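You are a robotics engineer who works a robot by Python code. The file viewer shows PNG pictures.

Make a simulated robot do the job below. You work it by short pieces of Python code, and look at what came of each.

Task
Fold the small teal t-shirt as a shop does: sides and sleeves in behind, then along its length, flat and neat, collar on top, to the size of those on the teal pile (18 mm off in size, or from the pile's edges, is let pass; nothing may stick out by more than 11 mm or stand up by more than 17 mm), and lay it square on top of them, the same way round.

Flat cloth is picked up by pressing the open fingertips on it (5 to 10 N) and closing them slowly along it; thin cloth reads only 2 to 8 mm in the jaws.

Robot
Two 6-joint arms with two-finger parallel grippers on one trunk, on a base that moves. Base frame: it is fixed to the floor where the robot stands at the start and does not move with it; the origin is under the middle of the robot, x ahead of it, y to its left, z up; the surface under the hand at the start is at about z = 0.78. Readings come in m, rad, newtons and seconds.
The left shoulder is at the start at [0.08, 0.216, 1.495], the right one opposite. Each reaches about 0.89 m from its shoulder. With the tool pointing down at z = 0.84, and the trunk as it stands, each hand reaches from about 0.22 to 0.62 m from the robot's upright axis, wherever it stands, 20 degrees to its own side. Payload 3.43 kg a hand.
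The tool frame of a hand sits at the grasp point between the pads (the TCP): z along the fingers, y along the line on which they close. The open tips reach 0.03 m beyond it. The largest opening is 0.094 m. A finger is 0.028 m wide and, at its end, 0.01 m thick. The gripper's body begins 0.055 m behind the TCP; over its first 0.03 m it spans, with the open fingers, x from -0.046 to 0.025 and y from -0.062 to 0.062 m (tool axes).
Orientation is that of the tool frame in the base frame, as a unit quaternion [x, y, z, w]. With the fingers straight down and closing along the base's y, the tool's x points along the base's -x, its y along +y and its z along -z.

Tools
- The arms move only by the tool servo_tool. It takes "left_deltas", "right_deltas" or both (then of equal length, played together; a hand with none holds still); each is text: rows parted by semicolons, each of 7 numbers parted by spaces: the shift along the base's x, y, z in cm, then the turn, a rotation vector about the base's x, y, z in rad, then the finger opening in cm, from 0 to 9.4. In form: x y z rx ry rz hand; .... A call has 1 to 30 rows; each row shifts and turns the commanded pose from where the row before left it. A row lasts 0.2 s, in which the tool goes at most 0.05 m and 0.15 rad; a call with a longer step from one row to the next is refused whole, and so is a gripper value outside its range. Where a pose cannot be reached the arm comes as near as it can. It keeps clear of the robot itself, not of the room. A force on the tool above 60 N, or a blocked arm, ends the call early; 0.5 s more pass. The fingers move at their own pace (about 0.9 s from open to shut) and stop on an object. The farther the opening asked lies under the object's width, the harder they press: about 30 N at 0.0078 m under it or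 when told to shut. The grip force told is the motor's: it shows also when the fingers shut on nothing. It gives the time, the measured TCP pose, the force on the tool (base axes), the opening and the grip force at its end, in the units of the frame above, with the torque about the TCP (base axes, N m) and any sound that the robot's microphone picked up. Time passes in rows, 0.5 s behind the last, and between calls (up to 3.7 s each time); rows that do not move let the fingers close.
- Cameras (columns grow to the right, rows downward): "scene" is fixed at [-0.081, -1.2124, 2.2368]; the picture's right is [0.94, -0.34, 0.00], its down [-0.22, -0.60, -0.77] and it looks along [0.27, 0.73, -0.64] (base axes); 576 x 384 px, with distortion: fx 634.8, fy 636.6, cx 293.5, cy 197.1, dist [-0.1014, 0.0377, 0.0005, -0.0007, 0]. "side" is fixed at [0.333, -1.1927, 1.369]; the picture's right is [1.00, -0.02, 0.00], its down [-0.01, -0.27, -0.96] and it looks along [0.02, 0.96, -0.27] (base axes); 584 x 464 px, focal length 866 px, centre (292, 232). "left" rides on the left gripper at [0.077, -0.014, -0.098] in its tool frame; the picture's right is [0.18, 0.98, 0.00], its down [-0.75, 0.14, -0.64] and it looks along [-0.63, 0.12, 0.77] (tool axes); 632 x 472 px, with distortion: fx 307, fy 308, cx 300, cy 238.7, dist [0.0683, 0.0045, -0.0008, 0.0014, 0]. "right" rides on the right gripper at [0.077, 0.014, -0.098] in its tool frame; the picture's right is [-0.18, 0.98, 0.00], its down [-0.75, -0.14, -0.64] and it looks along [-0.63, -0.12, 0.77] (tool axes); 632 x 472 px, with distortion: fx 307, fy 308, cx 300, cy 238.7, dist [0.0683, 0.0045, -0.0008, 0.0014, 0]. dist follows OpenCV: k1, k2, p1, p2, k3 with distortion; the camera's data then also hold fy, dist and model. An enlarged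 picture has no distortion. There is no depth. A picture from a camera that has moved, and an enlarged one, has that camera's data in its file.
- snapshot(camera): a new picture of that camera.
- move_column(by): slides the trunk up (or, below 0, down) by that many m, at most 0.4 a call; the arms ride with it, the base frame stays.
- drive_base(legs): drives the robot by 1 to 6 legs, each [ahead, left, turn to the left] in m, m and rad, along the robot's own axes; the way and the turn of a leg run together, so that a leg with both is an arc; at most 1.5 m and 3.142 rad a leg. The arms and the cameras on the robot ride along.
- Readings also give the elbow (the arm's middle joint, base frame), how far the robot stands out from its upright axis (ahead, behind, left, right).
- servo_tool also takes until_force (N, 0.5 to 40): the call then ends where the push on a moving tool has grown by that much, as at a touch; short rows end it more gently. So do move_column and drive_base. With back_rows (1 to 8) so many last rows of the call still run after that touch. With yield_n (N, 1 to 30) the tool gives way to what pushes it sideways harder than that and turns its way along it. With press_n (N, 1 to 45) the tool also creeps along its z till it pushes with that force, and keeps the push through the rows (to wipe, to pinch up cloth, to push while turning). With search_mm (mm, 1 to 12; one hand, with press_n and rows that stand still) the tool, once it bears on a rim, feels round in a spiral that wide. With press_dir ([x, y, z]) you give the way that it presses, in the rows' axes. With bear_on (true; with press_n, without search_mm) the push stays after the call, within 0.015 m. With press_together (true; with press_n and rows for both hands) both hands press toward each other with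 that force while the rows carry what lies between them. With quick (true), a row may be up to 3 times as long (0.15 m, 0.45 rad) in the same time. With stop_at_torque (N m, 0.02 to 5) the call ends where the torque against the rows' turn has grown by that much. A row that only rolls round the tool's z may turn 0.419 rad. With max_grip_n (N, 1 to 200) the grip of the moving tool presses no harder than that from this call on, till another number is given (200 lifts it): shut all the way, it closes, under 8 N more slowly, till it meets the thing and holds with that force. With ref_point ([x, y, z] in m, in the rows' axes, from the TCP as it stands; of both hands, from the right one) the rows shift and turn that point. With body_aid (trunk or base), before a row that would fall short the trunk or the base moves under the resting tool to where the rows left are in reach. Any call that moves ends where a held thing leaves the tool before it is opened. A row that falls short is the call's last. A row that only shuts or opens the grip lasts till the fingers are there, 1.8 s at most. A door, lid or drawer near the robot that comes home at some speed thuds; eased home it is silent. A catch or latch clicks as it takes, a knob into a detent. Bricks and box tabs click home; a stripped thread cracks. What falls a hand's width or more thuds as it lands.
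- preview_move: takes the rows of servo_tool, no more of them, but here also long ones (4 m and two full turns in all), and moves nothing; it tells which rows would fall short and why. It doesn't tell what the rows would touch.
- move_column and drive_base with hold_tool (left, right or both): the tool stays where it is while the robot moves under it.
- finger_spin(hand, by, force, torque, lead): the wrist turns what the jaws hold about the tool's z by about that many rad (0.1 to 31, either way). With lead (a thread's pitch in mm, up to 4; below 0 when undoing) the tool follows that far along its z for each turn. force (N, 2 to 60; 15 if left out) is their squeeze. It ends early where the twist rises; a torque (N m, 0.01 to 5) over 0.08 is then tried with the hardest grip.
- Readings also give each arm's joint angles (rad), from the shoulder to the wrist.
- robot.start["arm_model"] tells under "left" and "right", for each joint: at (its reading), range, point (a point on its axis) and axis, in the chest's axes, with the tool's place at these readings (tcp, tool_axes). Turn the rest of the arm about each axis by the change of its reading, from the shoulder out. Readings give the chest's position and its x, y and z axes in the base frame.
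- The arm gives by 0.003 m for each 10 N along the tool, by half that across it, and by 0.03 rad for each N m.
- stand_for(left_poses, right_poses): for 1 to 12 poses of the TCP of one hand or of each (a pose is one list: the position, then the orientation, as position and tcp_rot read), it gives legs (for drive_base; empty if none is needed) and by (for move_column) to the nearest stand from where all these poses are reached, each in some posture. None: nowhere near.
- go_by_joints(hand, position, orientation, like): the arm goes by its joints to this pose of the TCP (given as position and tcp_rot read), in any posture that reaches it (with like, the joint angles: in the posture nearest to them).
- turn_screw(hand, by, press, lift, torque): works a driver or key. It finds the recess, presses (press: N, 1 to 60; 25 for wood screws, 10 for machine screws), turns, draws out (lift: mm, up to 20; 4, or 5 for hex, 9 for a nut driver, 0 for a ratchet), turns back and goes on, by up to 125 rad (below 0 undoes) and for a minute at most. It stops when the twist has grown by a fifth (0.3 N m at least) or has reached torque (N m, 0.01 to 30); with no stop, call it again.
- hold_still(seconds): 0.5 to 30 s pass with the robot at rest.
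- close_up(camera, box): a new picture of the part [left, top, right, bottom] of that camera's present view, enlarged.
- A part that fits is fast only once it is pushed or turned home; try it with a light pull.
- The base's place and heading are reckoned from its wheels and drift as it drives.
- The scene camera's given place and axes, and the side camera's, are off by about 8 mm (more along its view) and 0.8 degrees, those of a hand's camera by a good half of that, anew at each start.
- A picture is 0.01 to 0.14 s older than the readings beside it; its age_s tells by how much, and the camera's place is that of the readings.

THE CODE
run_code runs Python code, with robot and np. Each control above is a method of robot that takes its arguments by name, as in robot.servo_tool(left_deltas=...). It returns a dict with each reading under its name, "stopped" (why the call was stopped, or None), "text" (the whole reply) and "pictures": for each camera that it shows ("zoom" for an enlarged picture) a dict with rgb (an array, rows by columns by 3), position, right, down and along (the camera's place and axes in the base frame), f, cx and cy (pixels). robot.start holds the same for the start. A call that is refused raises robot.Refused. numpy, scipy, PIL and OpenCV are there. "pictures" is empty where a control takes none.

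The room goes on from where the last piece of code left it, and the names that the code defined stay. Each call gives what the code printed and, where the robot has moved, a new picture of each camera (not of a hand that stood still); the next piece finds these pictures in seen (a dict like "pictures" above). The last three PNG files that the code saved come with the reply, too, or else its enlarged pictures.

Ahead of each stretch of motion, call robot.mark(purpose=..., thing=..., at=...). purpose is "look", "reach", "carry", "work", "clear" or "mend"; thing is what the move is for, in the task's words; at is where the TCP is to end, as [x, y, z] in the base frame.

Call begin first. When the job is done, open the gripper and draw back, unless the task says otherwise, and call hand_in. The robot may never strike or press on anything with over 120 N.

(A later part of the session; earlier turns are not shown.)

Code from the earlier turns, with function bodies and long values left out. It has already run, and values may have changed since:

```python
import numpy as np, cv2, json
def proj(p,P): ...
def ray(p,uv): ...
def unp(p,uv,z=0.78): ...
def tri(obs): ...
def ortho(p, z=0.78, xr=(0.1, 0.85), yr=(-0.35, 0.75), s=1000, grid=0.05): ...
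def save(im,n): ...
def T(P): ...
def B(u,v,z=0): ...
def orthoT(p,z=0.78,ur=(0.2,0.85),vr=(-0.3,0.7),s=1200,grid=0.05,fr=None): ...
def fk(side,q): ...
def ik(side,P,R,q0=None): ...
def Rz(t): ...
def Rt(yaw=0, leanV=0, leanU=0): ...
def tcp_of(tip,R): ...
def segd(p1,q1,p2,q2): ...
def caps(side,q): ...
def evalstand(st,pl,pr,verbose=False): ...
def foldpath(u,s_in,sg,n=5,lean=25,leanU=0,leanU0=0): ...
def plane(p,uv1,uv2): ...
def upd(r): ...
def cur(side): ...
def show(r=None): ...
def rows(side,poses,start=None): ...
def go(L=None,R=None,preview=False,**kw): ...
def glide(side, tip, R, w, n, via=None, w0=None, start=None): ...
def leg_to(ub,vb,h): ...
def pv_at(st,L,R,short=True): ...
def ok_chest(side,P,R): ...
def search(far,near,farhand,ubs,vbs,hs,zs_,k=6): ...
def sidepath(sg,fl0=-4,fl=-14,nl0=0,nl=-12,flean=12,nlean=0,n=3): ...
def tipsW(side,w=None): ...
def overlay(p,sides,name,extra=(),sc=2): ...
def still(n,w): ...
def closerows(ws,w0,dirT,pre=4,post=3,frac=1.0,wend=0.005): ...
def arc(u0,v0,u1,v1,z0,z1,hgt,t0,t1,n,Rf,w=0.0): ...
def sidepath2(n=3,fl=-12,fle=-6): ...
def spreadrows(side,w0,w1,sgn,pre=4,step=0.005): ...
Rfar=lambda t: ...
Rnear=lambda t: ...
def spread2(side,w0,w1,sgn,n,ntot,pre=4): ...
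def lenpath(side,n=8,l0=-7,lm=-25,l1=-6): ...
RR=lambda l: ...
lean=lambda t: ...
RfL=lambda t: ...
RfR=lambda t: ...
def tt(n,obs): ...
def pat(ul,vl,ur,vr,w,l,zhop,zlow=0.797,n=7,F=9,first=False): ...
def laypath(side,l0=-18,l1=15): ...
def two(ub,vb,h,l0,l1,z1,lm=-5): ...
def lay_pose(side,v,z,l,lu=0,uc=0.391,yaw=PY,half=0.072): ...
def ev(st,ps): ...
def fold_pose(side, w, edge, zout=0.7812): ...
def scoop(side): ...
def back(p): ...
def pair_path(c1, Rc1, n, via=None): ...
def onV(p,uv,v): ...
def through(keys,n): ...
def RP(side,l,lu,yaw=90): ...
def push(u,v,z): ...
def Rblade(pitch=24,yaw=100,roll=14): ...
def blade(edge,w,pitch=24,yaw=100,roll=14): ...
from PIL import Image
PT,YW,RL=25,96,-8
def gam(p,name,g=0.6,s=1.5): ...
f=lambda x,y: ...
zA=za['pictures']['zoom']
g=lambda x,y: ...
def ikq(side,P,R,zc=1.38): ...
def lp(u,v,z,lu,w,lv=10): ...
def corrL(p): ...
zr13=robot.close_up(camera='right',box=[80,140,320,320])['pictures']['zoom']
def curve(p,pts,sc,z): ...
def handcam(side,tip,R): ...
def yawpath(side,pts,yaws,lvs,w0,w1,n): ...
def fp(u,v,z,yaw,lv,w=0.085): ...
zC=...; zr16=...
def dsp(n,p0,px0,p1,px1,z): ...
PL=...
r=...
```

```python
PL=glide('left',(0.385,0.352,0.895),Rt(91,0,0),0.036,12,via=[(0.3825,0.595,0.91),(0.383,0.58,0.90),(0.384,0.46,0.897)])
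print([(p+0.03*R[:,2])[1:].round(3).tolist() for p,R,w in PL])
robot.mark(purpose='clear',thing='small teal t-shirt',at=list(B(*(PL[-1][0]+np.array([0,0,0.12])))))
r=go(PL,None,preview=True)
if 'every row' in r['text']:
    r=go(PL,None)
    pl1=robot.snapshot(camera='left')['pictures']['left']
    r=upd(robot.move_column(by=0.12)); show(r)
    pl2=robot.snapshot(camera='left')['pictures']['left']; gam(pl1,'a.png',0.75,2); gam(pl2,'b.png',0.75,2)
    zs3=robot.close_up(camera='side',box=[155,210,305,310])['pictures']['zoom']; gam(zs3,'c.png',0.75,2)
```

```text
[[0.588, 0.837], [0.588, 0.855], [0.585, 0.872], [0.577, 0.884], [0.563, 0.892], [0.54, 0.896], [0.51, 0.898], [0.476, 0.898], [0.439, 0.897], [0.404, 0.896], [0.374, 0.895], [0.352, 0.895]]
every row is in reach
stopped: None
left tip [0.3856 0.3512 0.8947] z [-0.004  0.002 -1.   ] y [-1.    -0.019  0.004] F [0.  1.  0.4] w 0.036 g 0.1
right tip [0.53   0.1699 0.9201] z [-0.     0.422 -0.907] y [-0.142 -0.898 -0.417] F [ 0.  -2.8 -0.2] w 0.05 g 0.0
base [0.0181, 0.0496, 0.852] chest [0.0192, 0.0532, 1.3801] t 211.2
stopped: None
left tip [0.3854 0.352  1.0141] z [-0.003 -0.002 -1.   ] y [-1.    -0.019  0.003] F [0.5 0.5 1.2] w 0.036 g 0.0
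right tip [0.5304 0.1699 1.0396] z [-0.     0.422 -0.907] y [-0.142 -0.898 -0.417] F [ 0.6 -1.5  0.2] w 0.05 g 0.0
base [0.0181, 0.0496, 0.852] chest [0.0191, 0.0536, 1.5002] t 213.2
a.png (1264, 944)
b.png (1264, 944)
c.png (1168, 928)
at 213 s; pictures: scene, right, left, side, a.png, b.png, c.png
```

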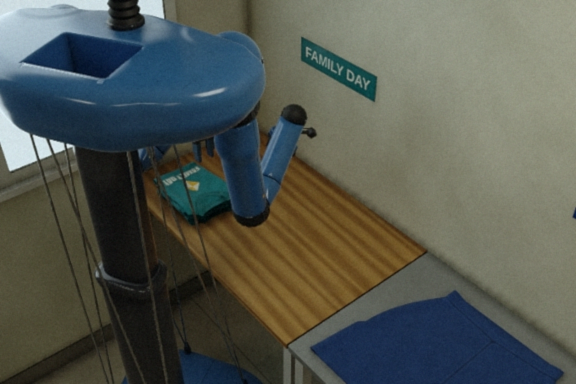

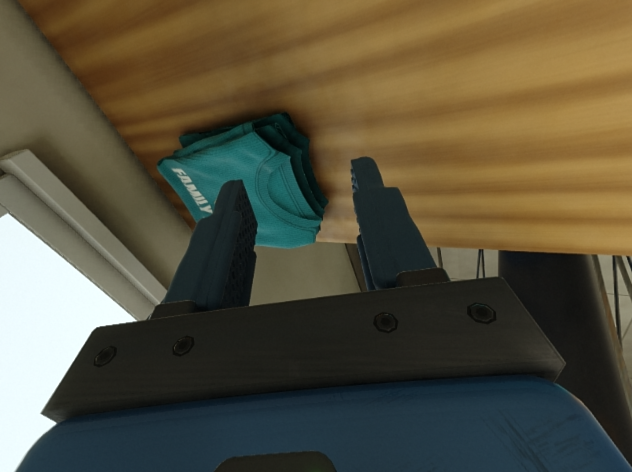

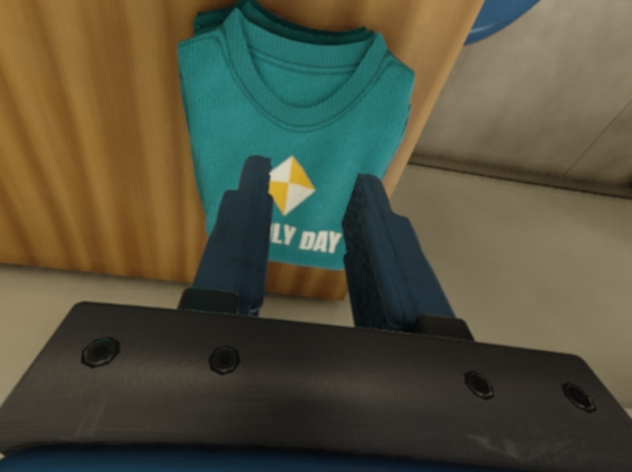

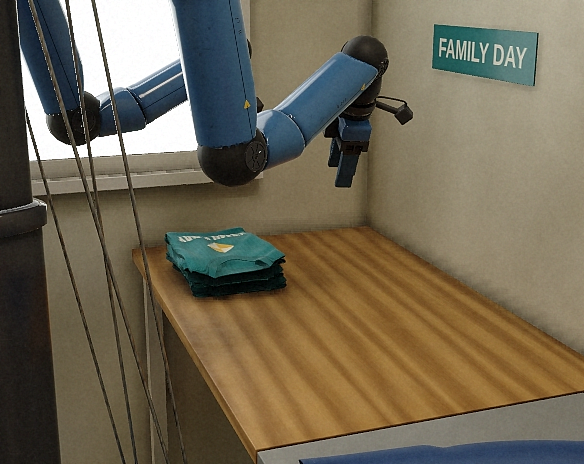

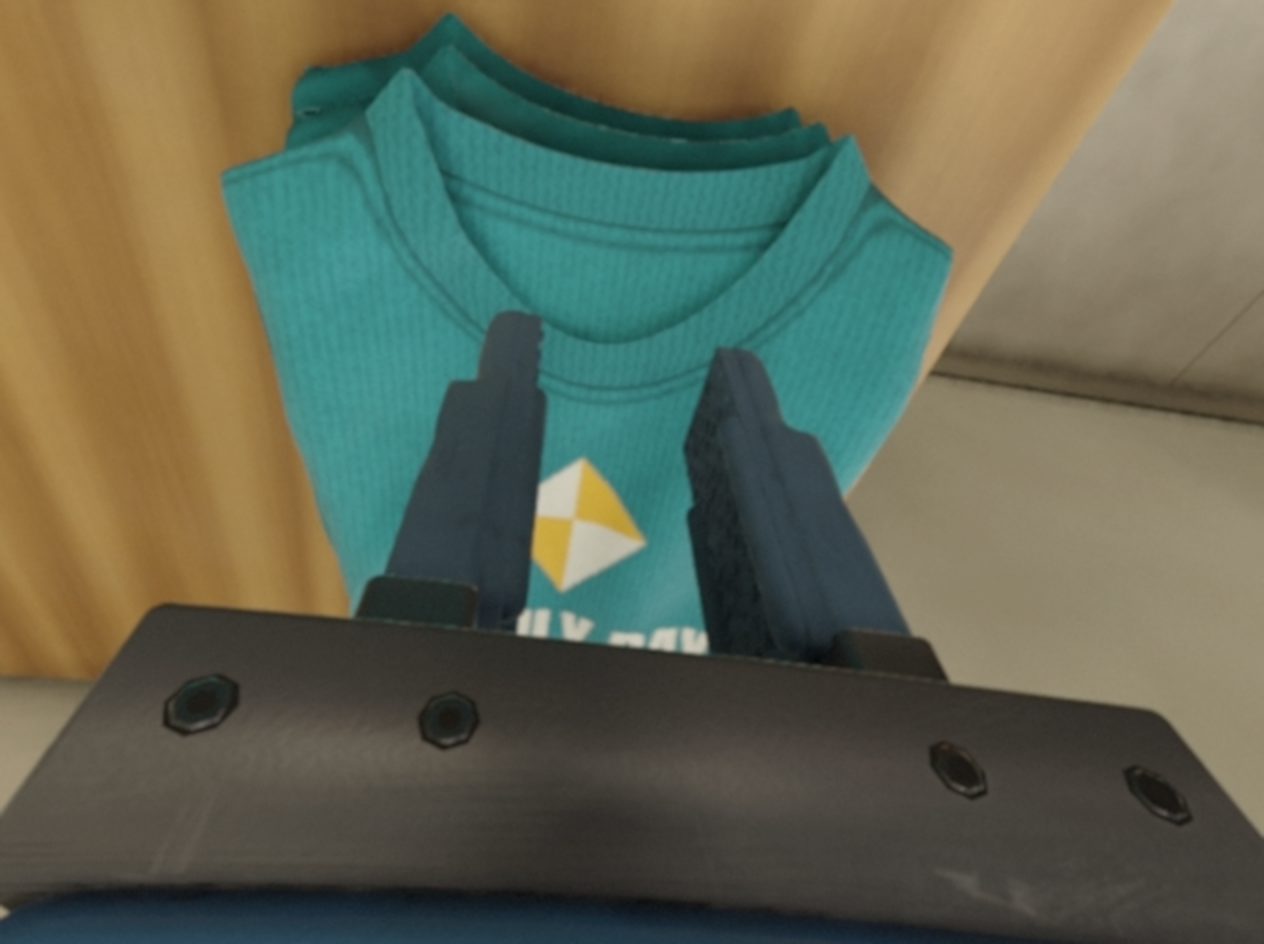

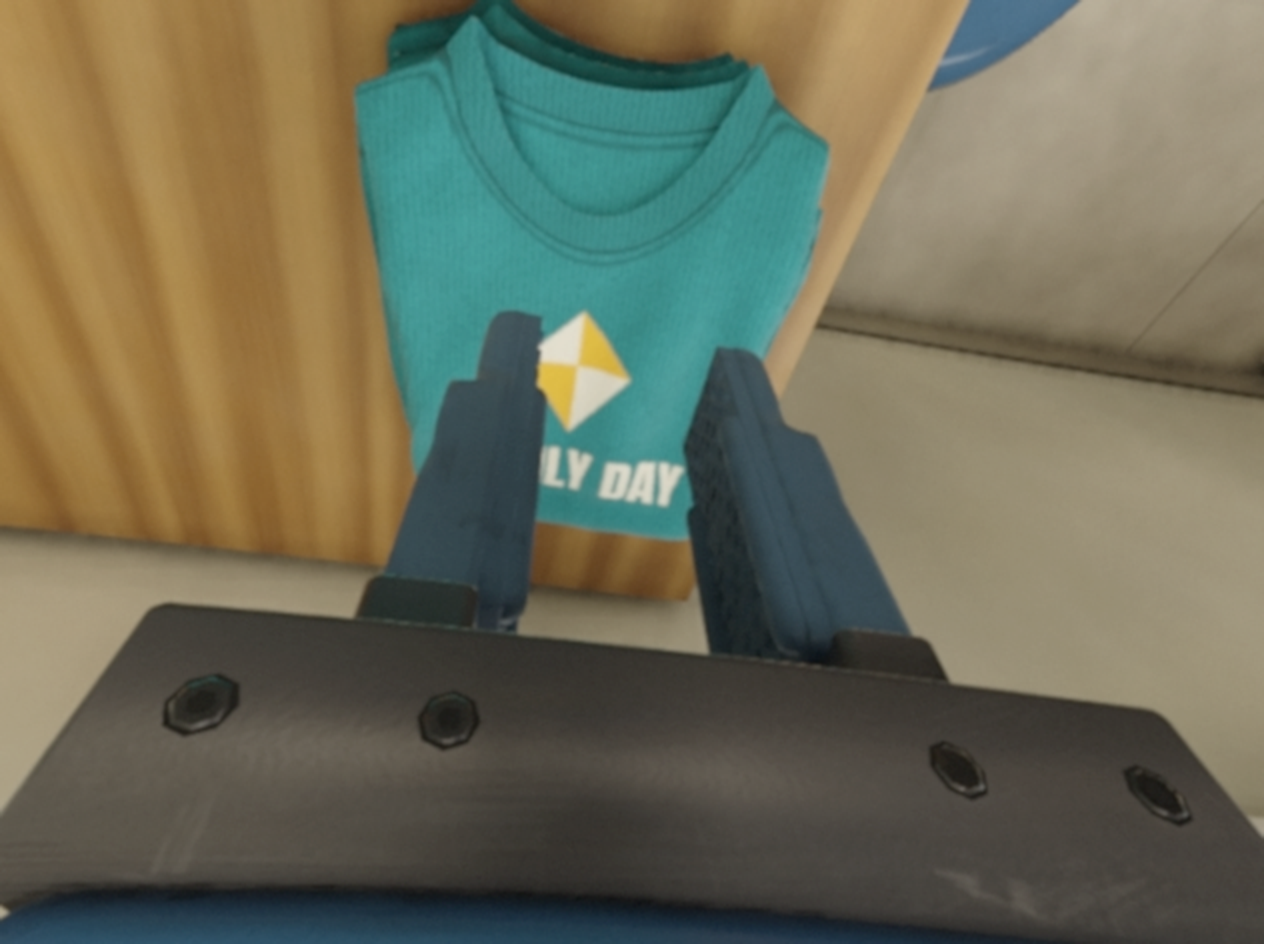

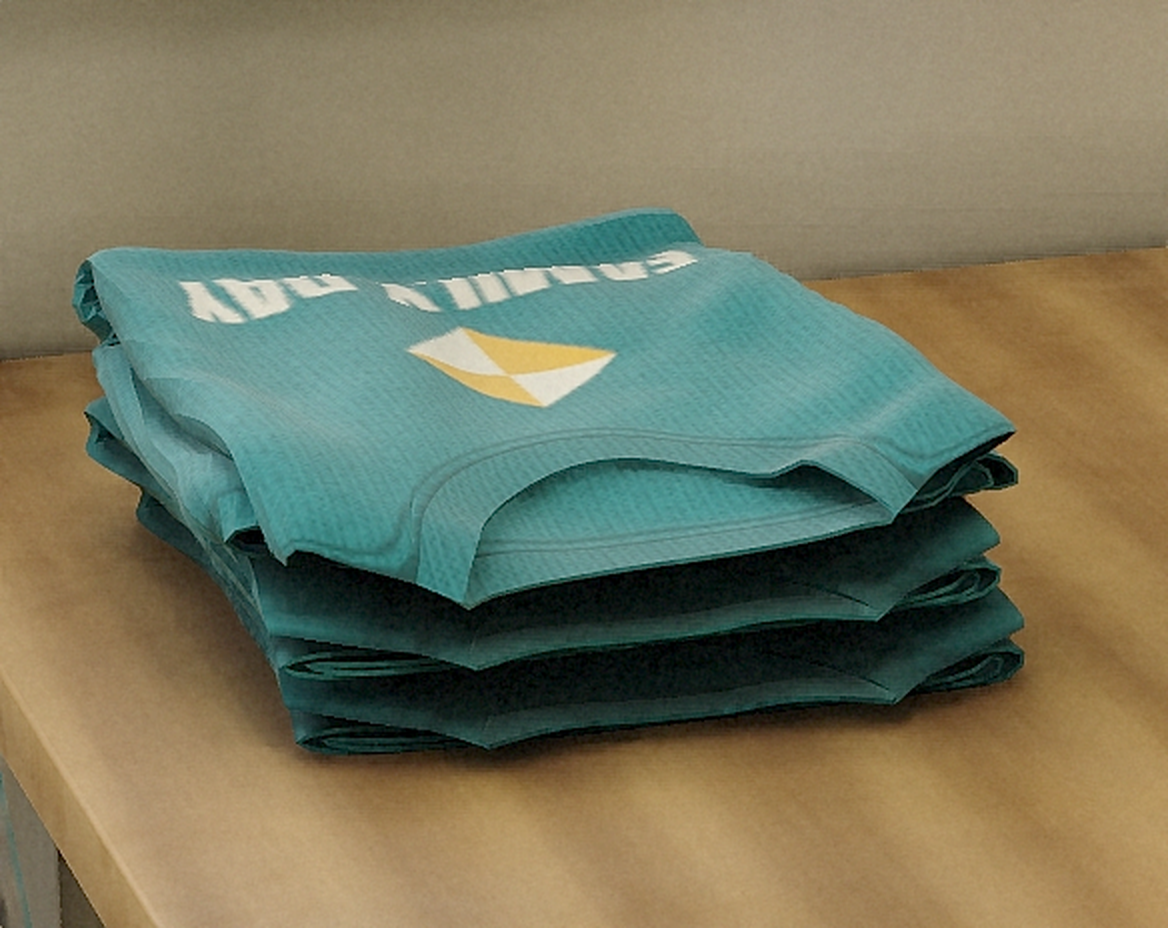

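```python
zr18=robot.close_up(camera='right',box=[145,100,345,255])['pictures']['zoom']; gam(zr18,'a.png',0.6,2)
zc3=robot.close_up(camera='scene',box=[150,155,246,230])['pictures']['zoom']; gam(zc3,'b.png',0.65,2)
zl19=robot.close_up(camera='left',box=[150,0,450,290])['pictures']['zoom']; gam(zl19,'c.png',0.7,2)
for n,a1,a2,s in [('far tip',(405,67),(474,16),(892,521)),('near tip',(851,134),(762,66),(469,608)),('far shoulder',(222,175),(356,88),(1014,431)),('near shoulder',(952,250),(829,146),(290,557)),('diamond',(574,518),(577,366),(510,376)),('diamond top',(584,457),(585,311),(545,406)),('diamond near',(646,542),(631,379),(409,350)),('up far tip',(447,44),None,(878,619)),('up near tip',(822,124),(746,62),(478,668)),('low near tip',(793,107),(729,54),(490,747)),('near hem',None,(821,210),(224,543))]:
    obs=[(pl1,g(*a1))] if a1 else []
    if a2: obs.append((pl2,g(*a2)))
    tt(n,obs+[(zs3,g(*s))])
for px in [(540,523),(610,533),(685,540)]: print('fold edge',T(unp(pl2,g(*px),0.843)).round(4))
for px in [(110,247),(250,252),(400,252),(540,230),(660,208)]: print('ridge',onV(zs3,g(*px),0.553).round(4))
```

```text
a.png (1264, 944)
b.png (1152, 768)
c.png (1264, 944)
far tip [0.4458 0.307  0.8324] [0.0008 0.0008 0.0014]
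near tip [0.3289 0.2988 0.826 ] [0.0016 0.001  0.0026]
far shoulder [0.4897 0.339  0.8424] [0.0011 0.0008 0.0013]
near shoulder [0.2906 0.3196 0.8369] [0.0015 0.0006 0.0011]
diamond [0.3803 0.4459 0.8383] [0.0021 0.0001 0.0022]
diamond top [0.3818 0.4136 0.8389] [0.0017 0.0004 0.0014]
diamond near [0.3515 0.4411 0.8504] [0.0021 0.0004 0.0024]
up far tip [0.4401 0.304  0.8076] [0.0006 0.0006]
up near tip [0.3318 0.3003 0.8092] [0.0015 0.0005 0.0019]
low near tip [0.3353 0.3007 0.7875] [0.0012 0.0004 0.0011]
near hem [0.2809 0.3457 0.8326] [0.0003 0.0003]
fold edge [0.3839 0.5656 0.843 ]
fold edge [0.3357 0.5655 0.843 ]
fold edge [0.2836 0.5619 0.843 ]
ridge [0.2967 0.553  0.8527]
ridge [0.3364 0.553  0.8474]
ridge [0.3795 0.553  0.8432]
ridge [0.4206 0.553  0.8457]
ridge [0.4562 0.553  0.8489]
at 213 s; pictures: a.png, b.png, c.png
```

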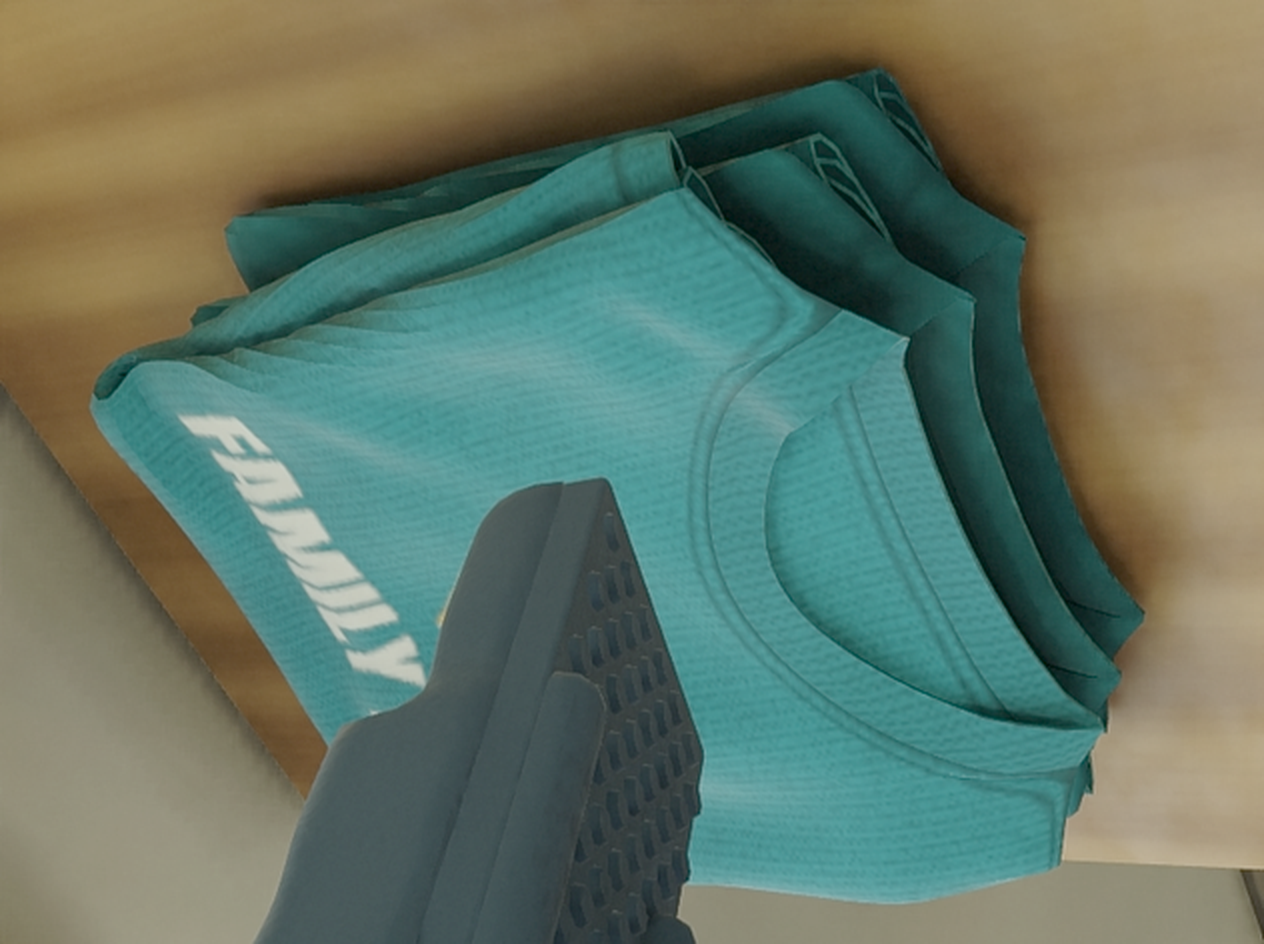

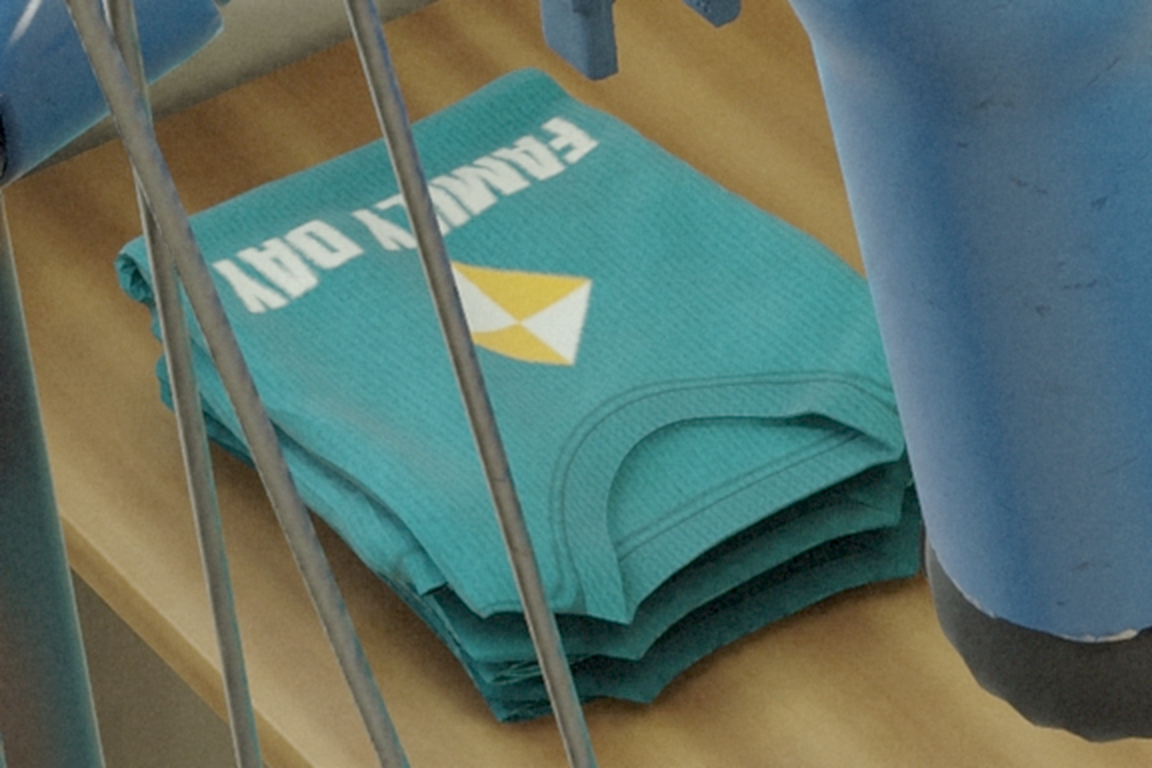

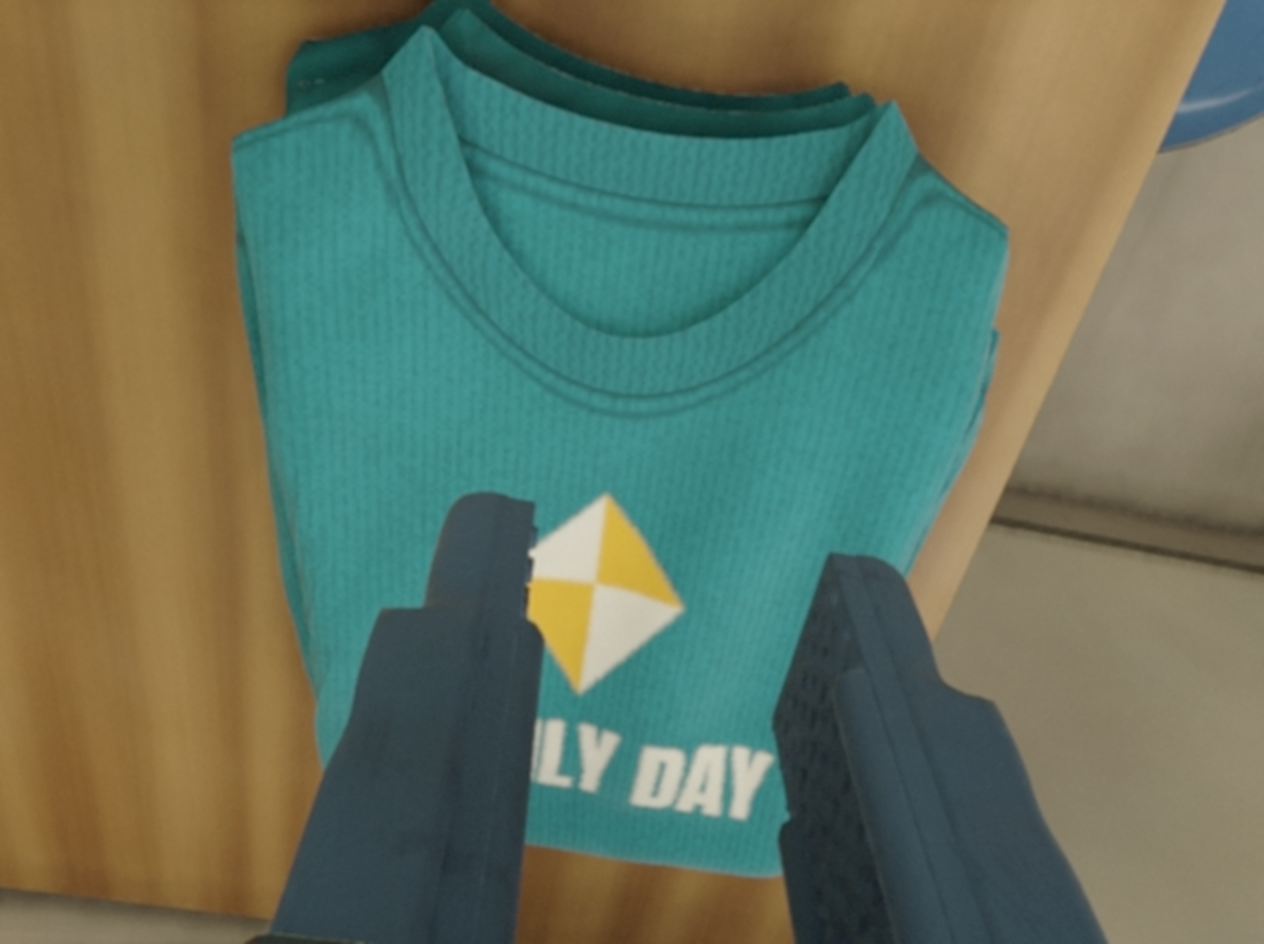

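```python
zs4=robot.close_up(camera='side',box=[160,228,220,298])['pictures']['zoom']; gam(zs4,'a.png',0.55,2)
zc4=robot.close_up(camera='scene',box=[155,172,205,226])['pictures']['zoom']; gam(zc4,'b.png',0.55,2)
tt('far hem nose',[(zr18,g(669,132)),(zs3,g(1016,470))])
tt('far hem nose+L',[(zr18,g(669,132)),(zs3,g(1016,470)),(zl19,g(236,235))])
tt('far shoulder',[(zr18,g(682,189)),(zs3,g(1014,431)),(zl19,g(232,140))])
tt('up far nose',[(zr18,g(820,135)),(zs3,g(1000,573))])
tt('up far shoulder',[(zr18,g(785,152)),(zs3,g(999,540))])
tt('low far nose',[(zr18,g(878,70)),(zs3,g(1024,658)),(zl19,g(298,45))])
tt('near hem',[(zs3,g(224,543)),(zl19,g(998,331))])
for z in (0.826,0.832):
    print(z,[T(unp(zs3,g(*px),z)).round(4)[:2].tolist() for px in [(224,543),(190,510),(150,470),(115,420),(95,365)]])
    print('  L',[T(unp(zl19,g(*px),z)).round(4)[:2].tolist() for px in [(998,331),(985,400),(960,470),(925,540)]])
for z in (0.807,0.812): print('pile near',z,[T(unp(zs3,g(*px),z)).round(4)[:2].tolist() for px in [(268,635),(282,668),(86,410),(88,450)]])
```

```text
a.png (1168, 928)
b.png (1152, 768)
far hem nose [0.4924 0.3531 0.8278] [0.0018 0.0018]
far hem nose+L [0.4936 0.3608 0.8249] [0.0051 0.0029 0.0046]
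far shoulder [0.4881 0.3391 0.845 ] [0.0038 0.0029 0.0022]
up far nose [0.4797 0.3312 0.8082] [0.0024 0.0024]
up far shoulder [0.4806 0.3353 0.816 ] [0.0027 0.0027]
low far nose [0.485  0.3236 0.7881] [0.004  0.0029 0.0026]
near hem [0.2809 0.3453 0.8327] [0.0003 0.0003]
0.826 [[0.285, 0.3657], [0.2829, 0.395], [0.2804, 0.4316], [0.281, 0.478], [0.2866, 0.5299]]
  L [[0.2786, 0.3467], [0.2739, 0.3664], [0.2724, 0.3889], [0.2741, 0.4143]]
0.832 [[0.2812, 0.348], [0.279, 0.377], [0.2766, 0.4132], [0.2772, 0.4591], [0.2827, 0.5104]]
  L [[0.2809, 0.3454], [0.2764, 0.3647], [0.2749, 0.3868], [0.2766, 0.4116]]
pile near 0.807 [[0.2912, 0.3461], [0.2887, 0.3205], [0.2875, 0.55], [0.2804, 0.5134]]
pile near 0.812 [[0.288, 0.332], [0.2856, 0.3067], [0.2844, 0.5341], [0.2773, 0.4978]]
at 213 s; pictures: a.png, b.png
```

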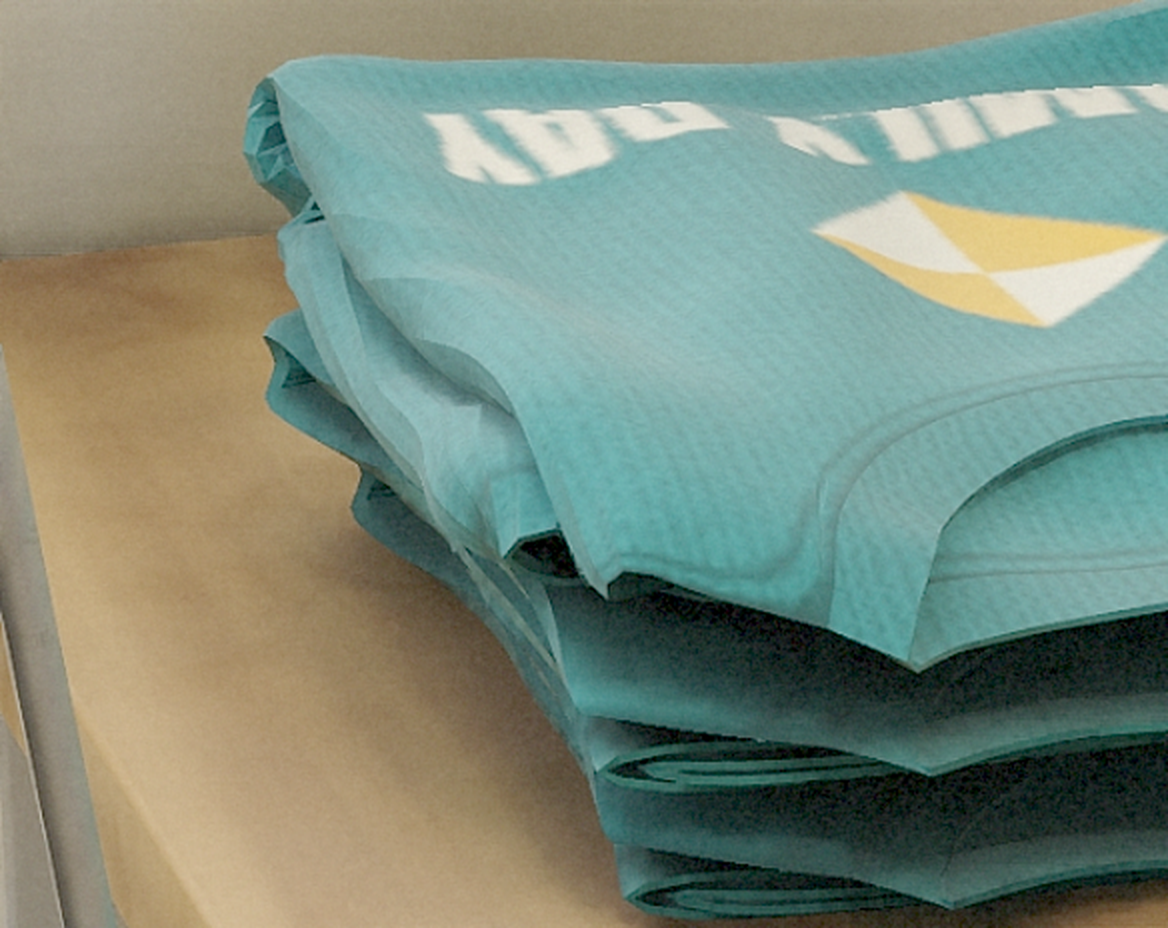

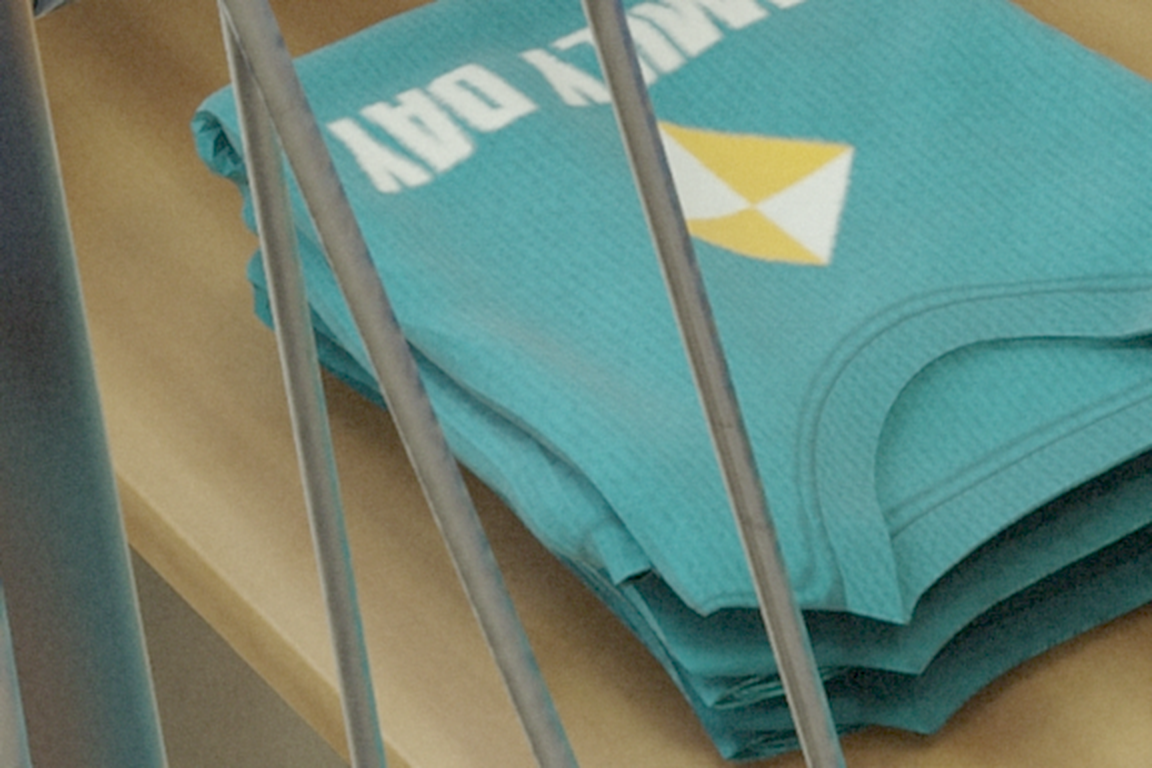

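```python
pre=blade((0.476,0.293,0.8350),0.03,PT,YW,RL)
robot.mark(purpose='mend',thing='small teal t-shirt',at=list(B(*pre[0])))
r=upd(robot.move_column(by=-0.12)); show(r)
n=23
PL=yawpath('left',[tuple(cur('left')[0]+0.03*cur('left')[1][:,2]),(0.42,0.40,0.897),(0.50,0.41,0.895),(0.522,0.395,0.876)],(91,-90),(0,10),0.036,0.0,n)
PR=glide('right',pre[0]+0.03*pre[1][:,2],pre[1],0.03,n,via=[(0.50,0.20,0.88),(0.482,0.255,0.853)])
print(evalstand((0.035,0.047,30,1.38),[x[:2] for x in PL],[x[:2] for x in PR]))
r=go(PL,PR,preview=True)
if 'every row' in r['text']:
    r=go(PL,PR)
    zr20=robot.close_up(camera='right',box=[190,50,410,270])['pictures']['zoom']; gam(zr20,'a.png',0.55)
    zl20=robot.close_up(camera='left',box=[100,60,330,290])['pictures']['zoom']; gam(zl20,'b.png',0.8)
```

```text
stopped: None
left tip [0.386  0.3517 0.8951] z [-0.003 -0.002 -1.   ] y [-1.    -0.019  0.003] F [ 0.4  1.1 -0.3] w 0.036 g 0.1
right tip [0.5303 0.17   0.9208] z [-0.     0.422 -0.907] y [-0.142 -0.898 -0.417] F [-0.  -1.6  1.3] w 0.05 g 0.0
base [0.0181, 0.0496, 0.852] chest [0.0192, 0.0537, 1.3801] t 215.2
(0.0004, np.float64(0.08), np.float64(0.0))
every row is in reach
stopped: None
left tip [0.5213 0.3945 0.8751] z [-0.005 -0.178 -0.984] y [ 1.    -0.007 -0.004] F [-1.2 -0.5  1.5] w 0.0 g 24.0
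right tip [0.4769 0.2994 0.8479] z [-0.092  0.901 -0.423] y [-0.092 -0.431 -0.898] F [ 2.2 -3.3 -0.8] w 0.03 g 0.1
base [0.0181, 0.0496, 0.852] chest [0.0191, 0.0536, 1.3801] t 220.3
a.png (948, 708)
b.png (948, 708)
at 220 s; pictures: scene, right, left, side, a.png, b.png
```

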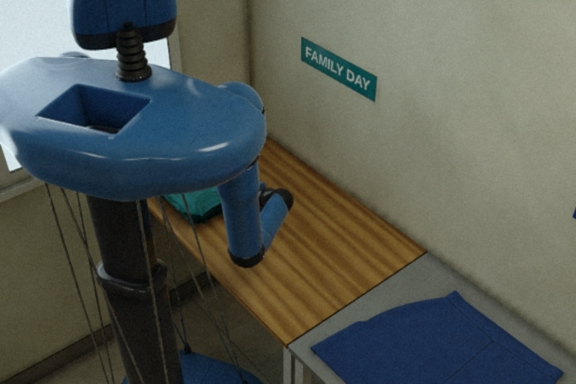

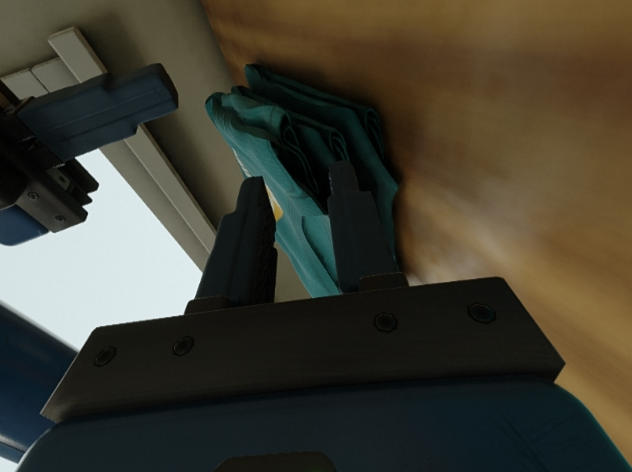

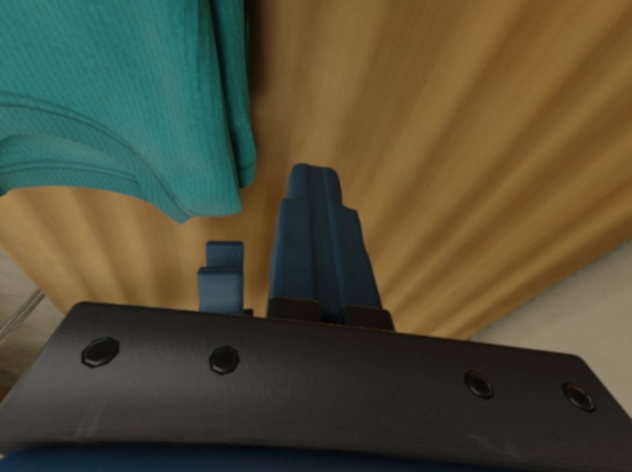

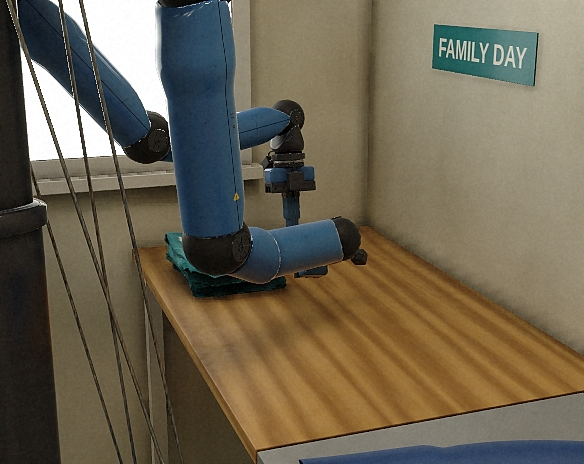

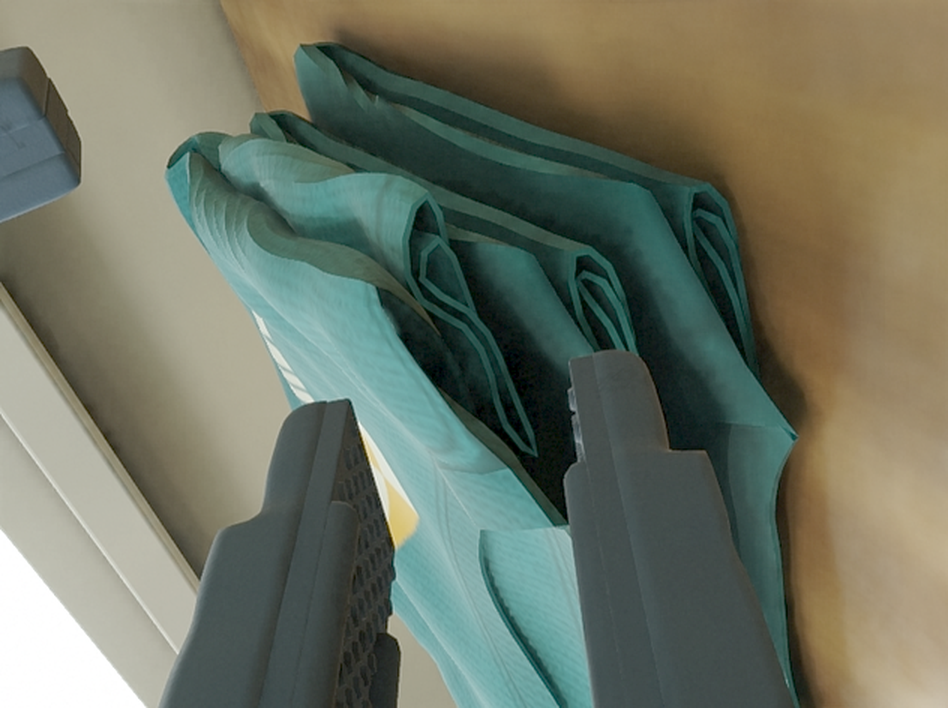

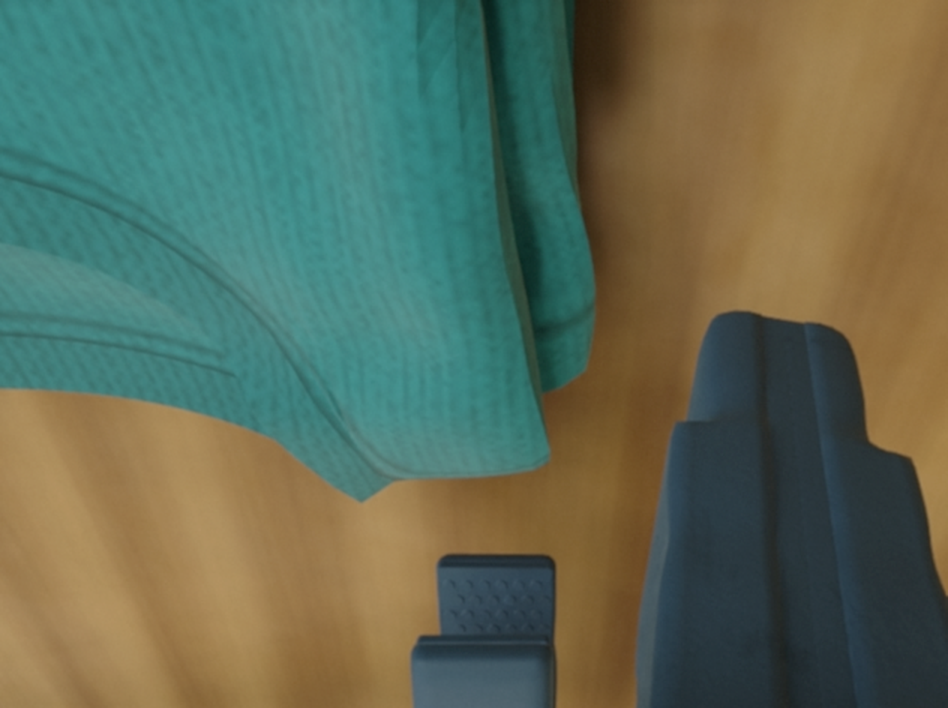

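```python
tt('corner',[(zr20,f(377,288)),(zl20,f(549,458))])
tt('junction',[(zr20,f(505,468)),(zl20,f(390,481))])
tt('tip',[(zr20,f(570,527)),(zl20,f(362,501))])
tt('nose',[(zr20,f(428,195)),(zl20,f(588,365))])
for px in [(400,340),(440,390),(470,430),(505,468)]:
    print(px,[(onV(zr20,f(*px),v_).round(4).tolist(),(proj(zl20,B(*onV(zr20,f(*px),v_)))*1.5).round(0).tolist()) for v_ in (0.32,0.327,0.334)])
print('flap corner',T(unp(zr20,f(533,455),0.826)).round(4))
print('finger',proj(zl20,B(0.476,0.2932,0.8345))*1.5)
```

```text
corner [0.4887 0.3413 0.8423] [0.003 0.003]
junction [0.4546 0.322  0.837 ] [0.001 0.001]
tip [0.446  0.3091 0.833 ] [0.0009 0.0009]
nose [0.4938 0.3539 0.8251] [0.0029 0.0029]
(400, 340) [([0.4867, 0.32, 0.8478], [521.0, 545.0]), ([0.4828, 0.327, 0.8462], [505.0, 517.0]), ([0.479, 0.334, 0.8445], [488.0, 488.0])]
(440, 390) [([0.4754, 0.32, 0.8445], [473.0, 527.0]), ([0.4711, 0.327, 0.8427], [453.0, 498.0]), ([0.4667, 0.334, 0.8409], [433.0, 467.0])]
(470, 430) [([0.4658, 0.32, 0.8419], [432.0, 513.0]), ([0.4609, 0.327, 0.84], [410.0, 482.0]), ([0.4561, 0.334, 0.8381], [386.0, 451.0])]
(505, 468) [([0.4551, 0.32, 0.8382], [388.0, 494.0]), ([0.4497, 0.327, 0.8361], [363.0, 462.0]), ([0.4443, 0.334, 0.834], [336.0, 429.0])]
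flap corner [0.4399 0.3391 0.826 ]
finger [486.54   566.5291]
at 220 s; pictures: none, as the robot has not moved
```

```python
E=[((0.475,0.305,0.835),0.03),((0.474,0.318,0.835),0.03),((0.473,0.330,0.835),0.03),((0.472,0.339,0.836),0.03),((0.469,0.342,0.843),0.028),((0.466,0.344,0.852),0.022),((0.464,0.346,0.860),0.014),((0.463,0.348,0.867),0.006),((0.462,0.349,0.872),0.0),((0.462,0.349,0.873),0.0),((0.462,0.349,0.873),0.0),((0.458,0.350,0.881),0.0),((0.451,0.351,0.889),0.0),((0.443,0.3515,0.895),0.0),((0.435,0.352,0.899),0.0)]
PR=[blade(e,w,PT,YW,RL)+(w,) for e,w in E]
l0=cur('left')+(0.0,)
PL=[l0]*9+[lp(0.520,0.393,0.874,3,0,10),lp(0.516,0.390,0.871,7,0,9.5),lp(0.509,0.386,0.867,11,0,9),lp(0.500,0.382,0.861,15,0,8.5),lp(0.490,0.379,0.855,19,0,8),lp(0.481,0.377,0.850,22,0,8)]
robot.mark(purpose='mend',thing='small teal t-shirt',at=list(B(*PR[-1][0])))
r=go(PL,PR,preview=True)
if 'every row' in r['text']:
    r=go(PL,PR,until_force=10)
    zr21=robot.close_up(camera='right',box=[260,0,500,200])['pictures']['zoom']; gam(zr21,'a.png',0.55)
    zl21=robot.close_up(camera='left',box=[180,90,430,340])['pictures']['zoom']; gam(zl21,'b.png',0.8)
```

```text
every row is in reach
stopped: None
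left tip [0.4802 0.3779 0.8497] z [-0.371 -0.13  -0.92 ] y [ 0.929 -0.051 -0.367] F [0.2 0.3 0.4] w 0.0 g 23.6
right tip [0.4355 0.3515 0.8992] z [-0.099  0.902 -0.421] y [-0.096 -0.429 -0.898] F [ 0.1 -3.6  0.6] w 0.0024 g 30.1
base [0.0181, 0.0496, 0.852] chest [0.0191, 0.0536, 1.3801] t 225.8
a.png (948, 708)
b.png (948, 708)
at 226 s; pictures: scene, right, left, side, a.png, b.png
```

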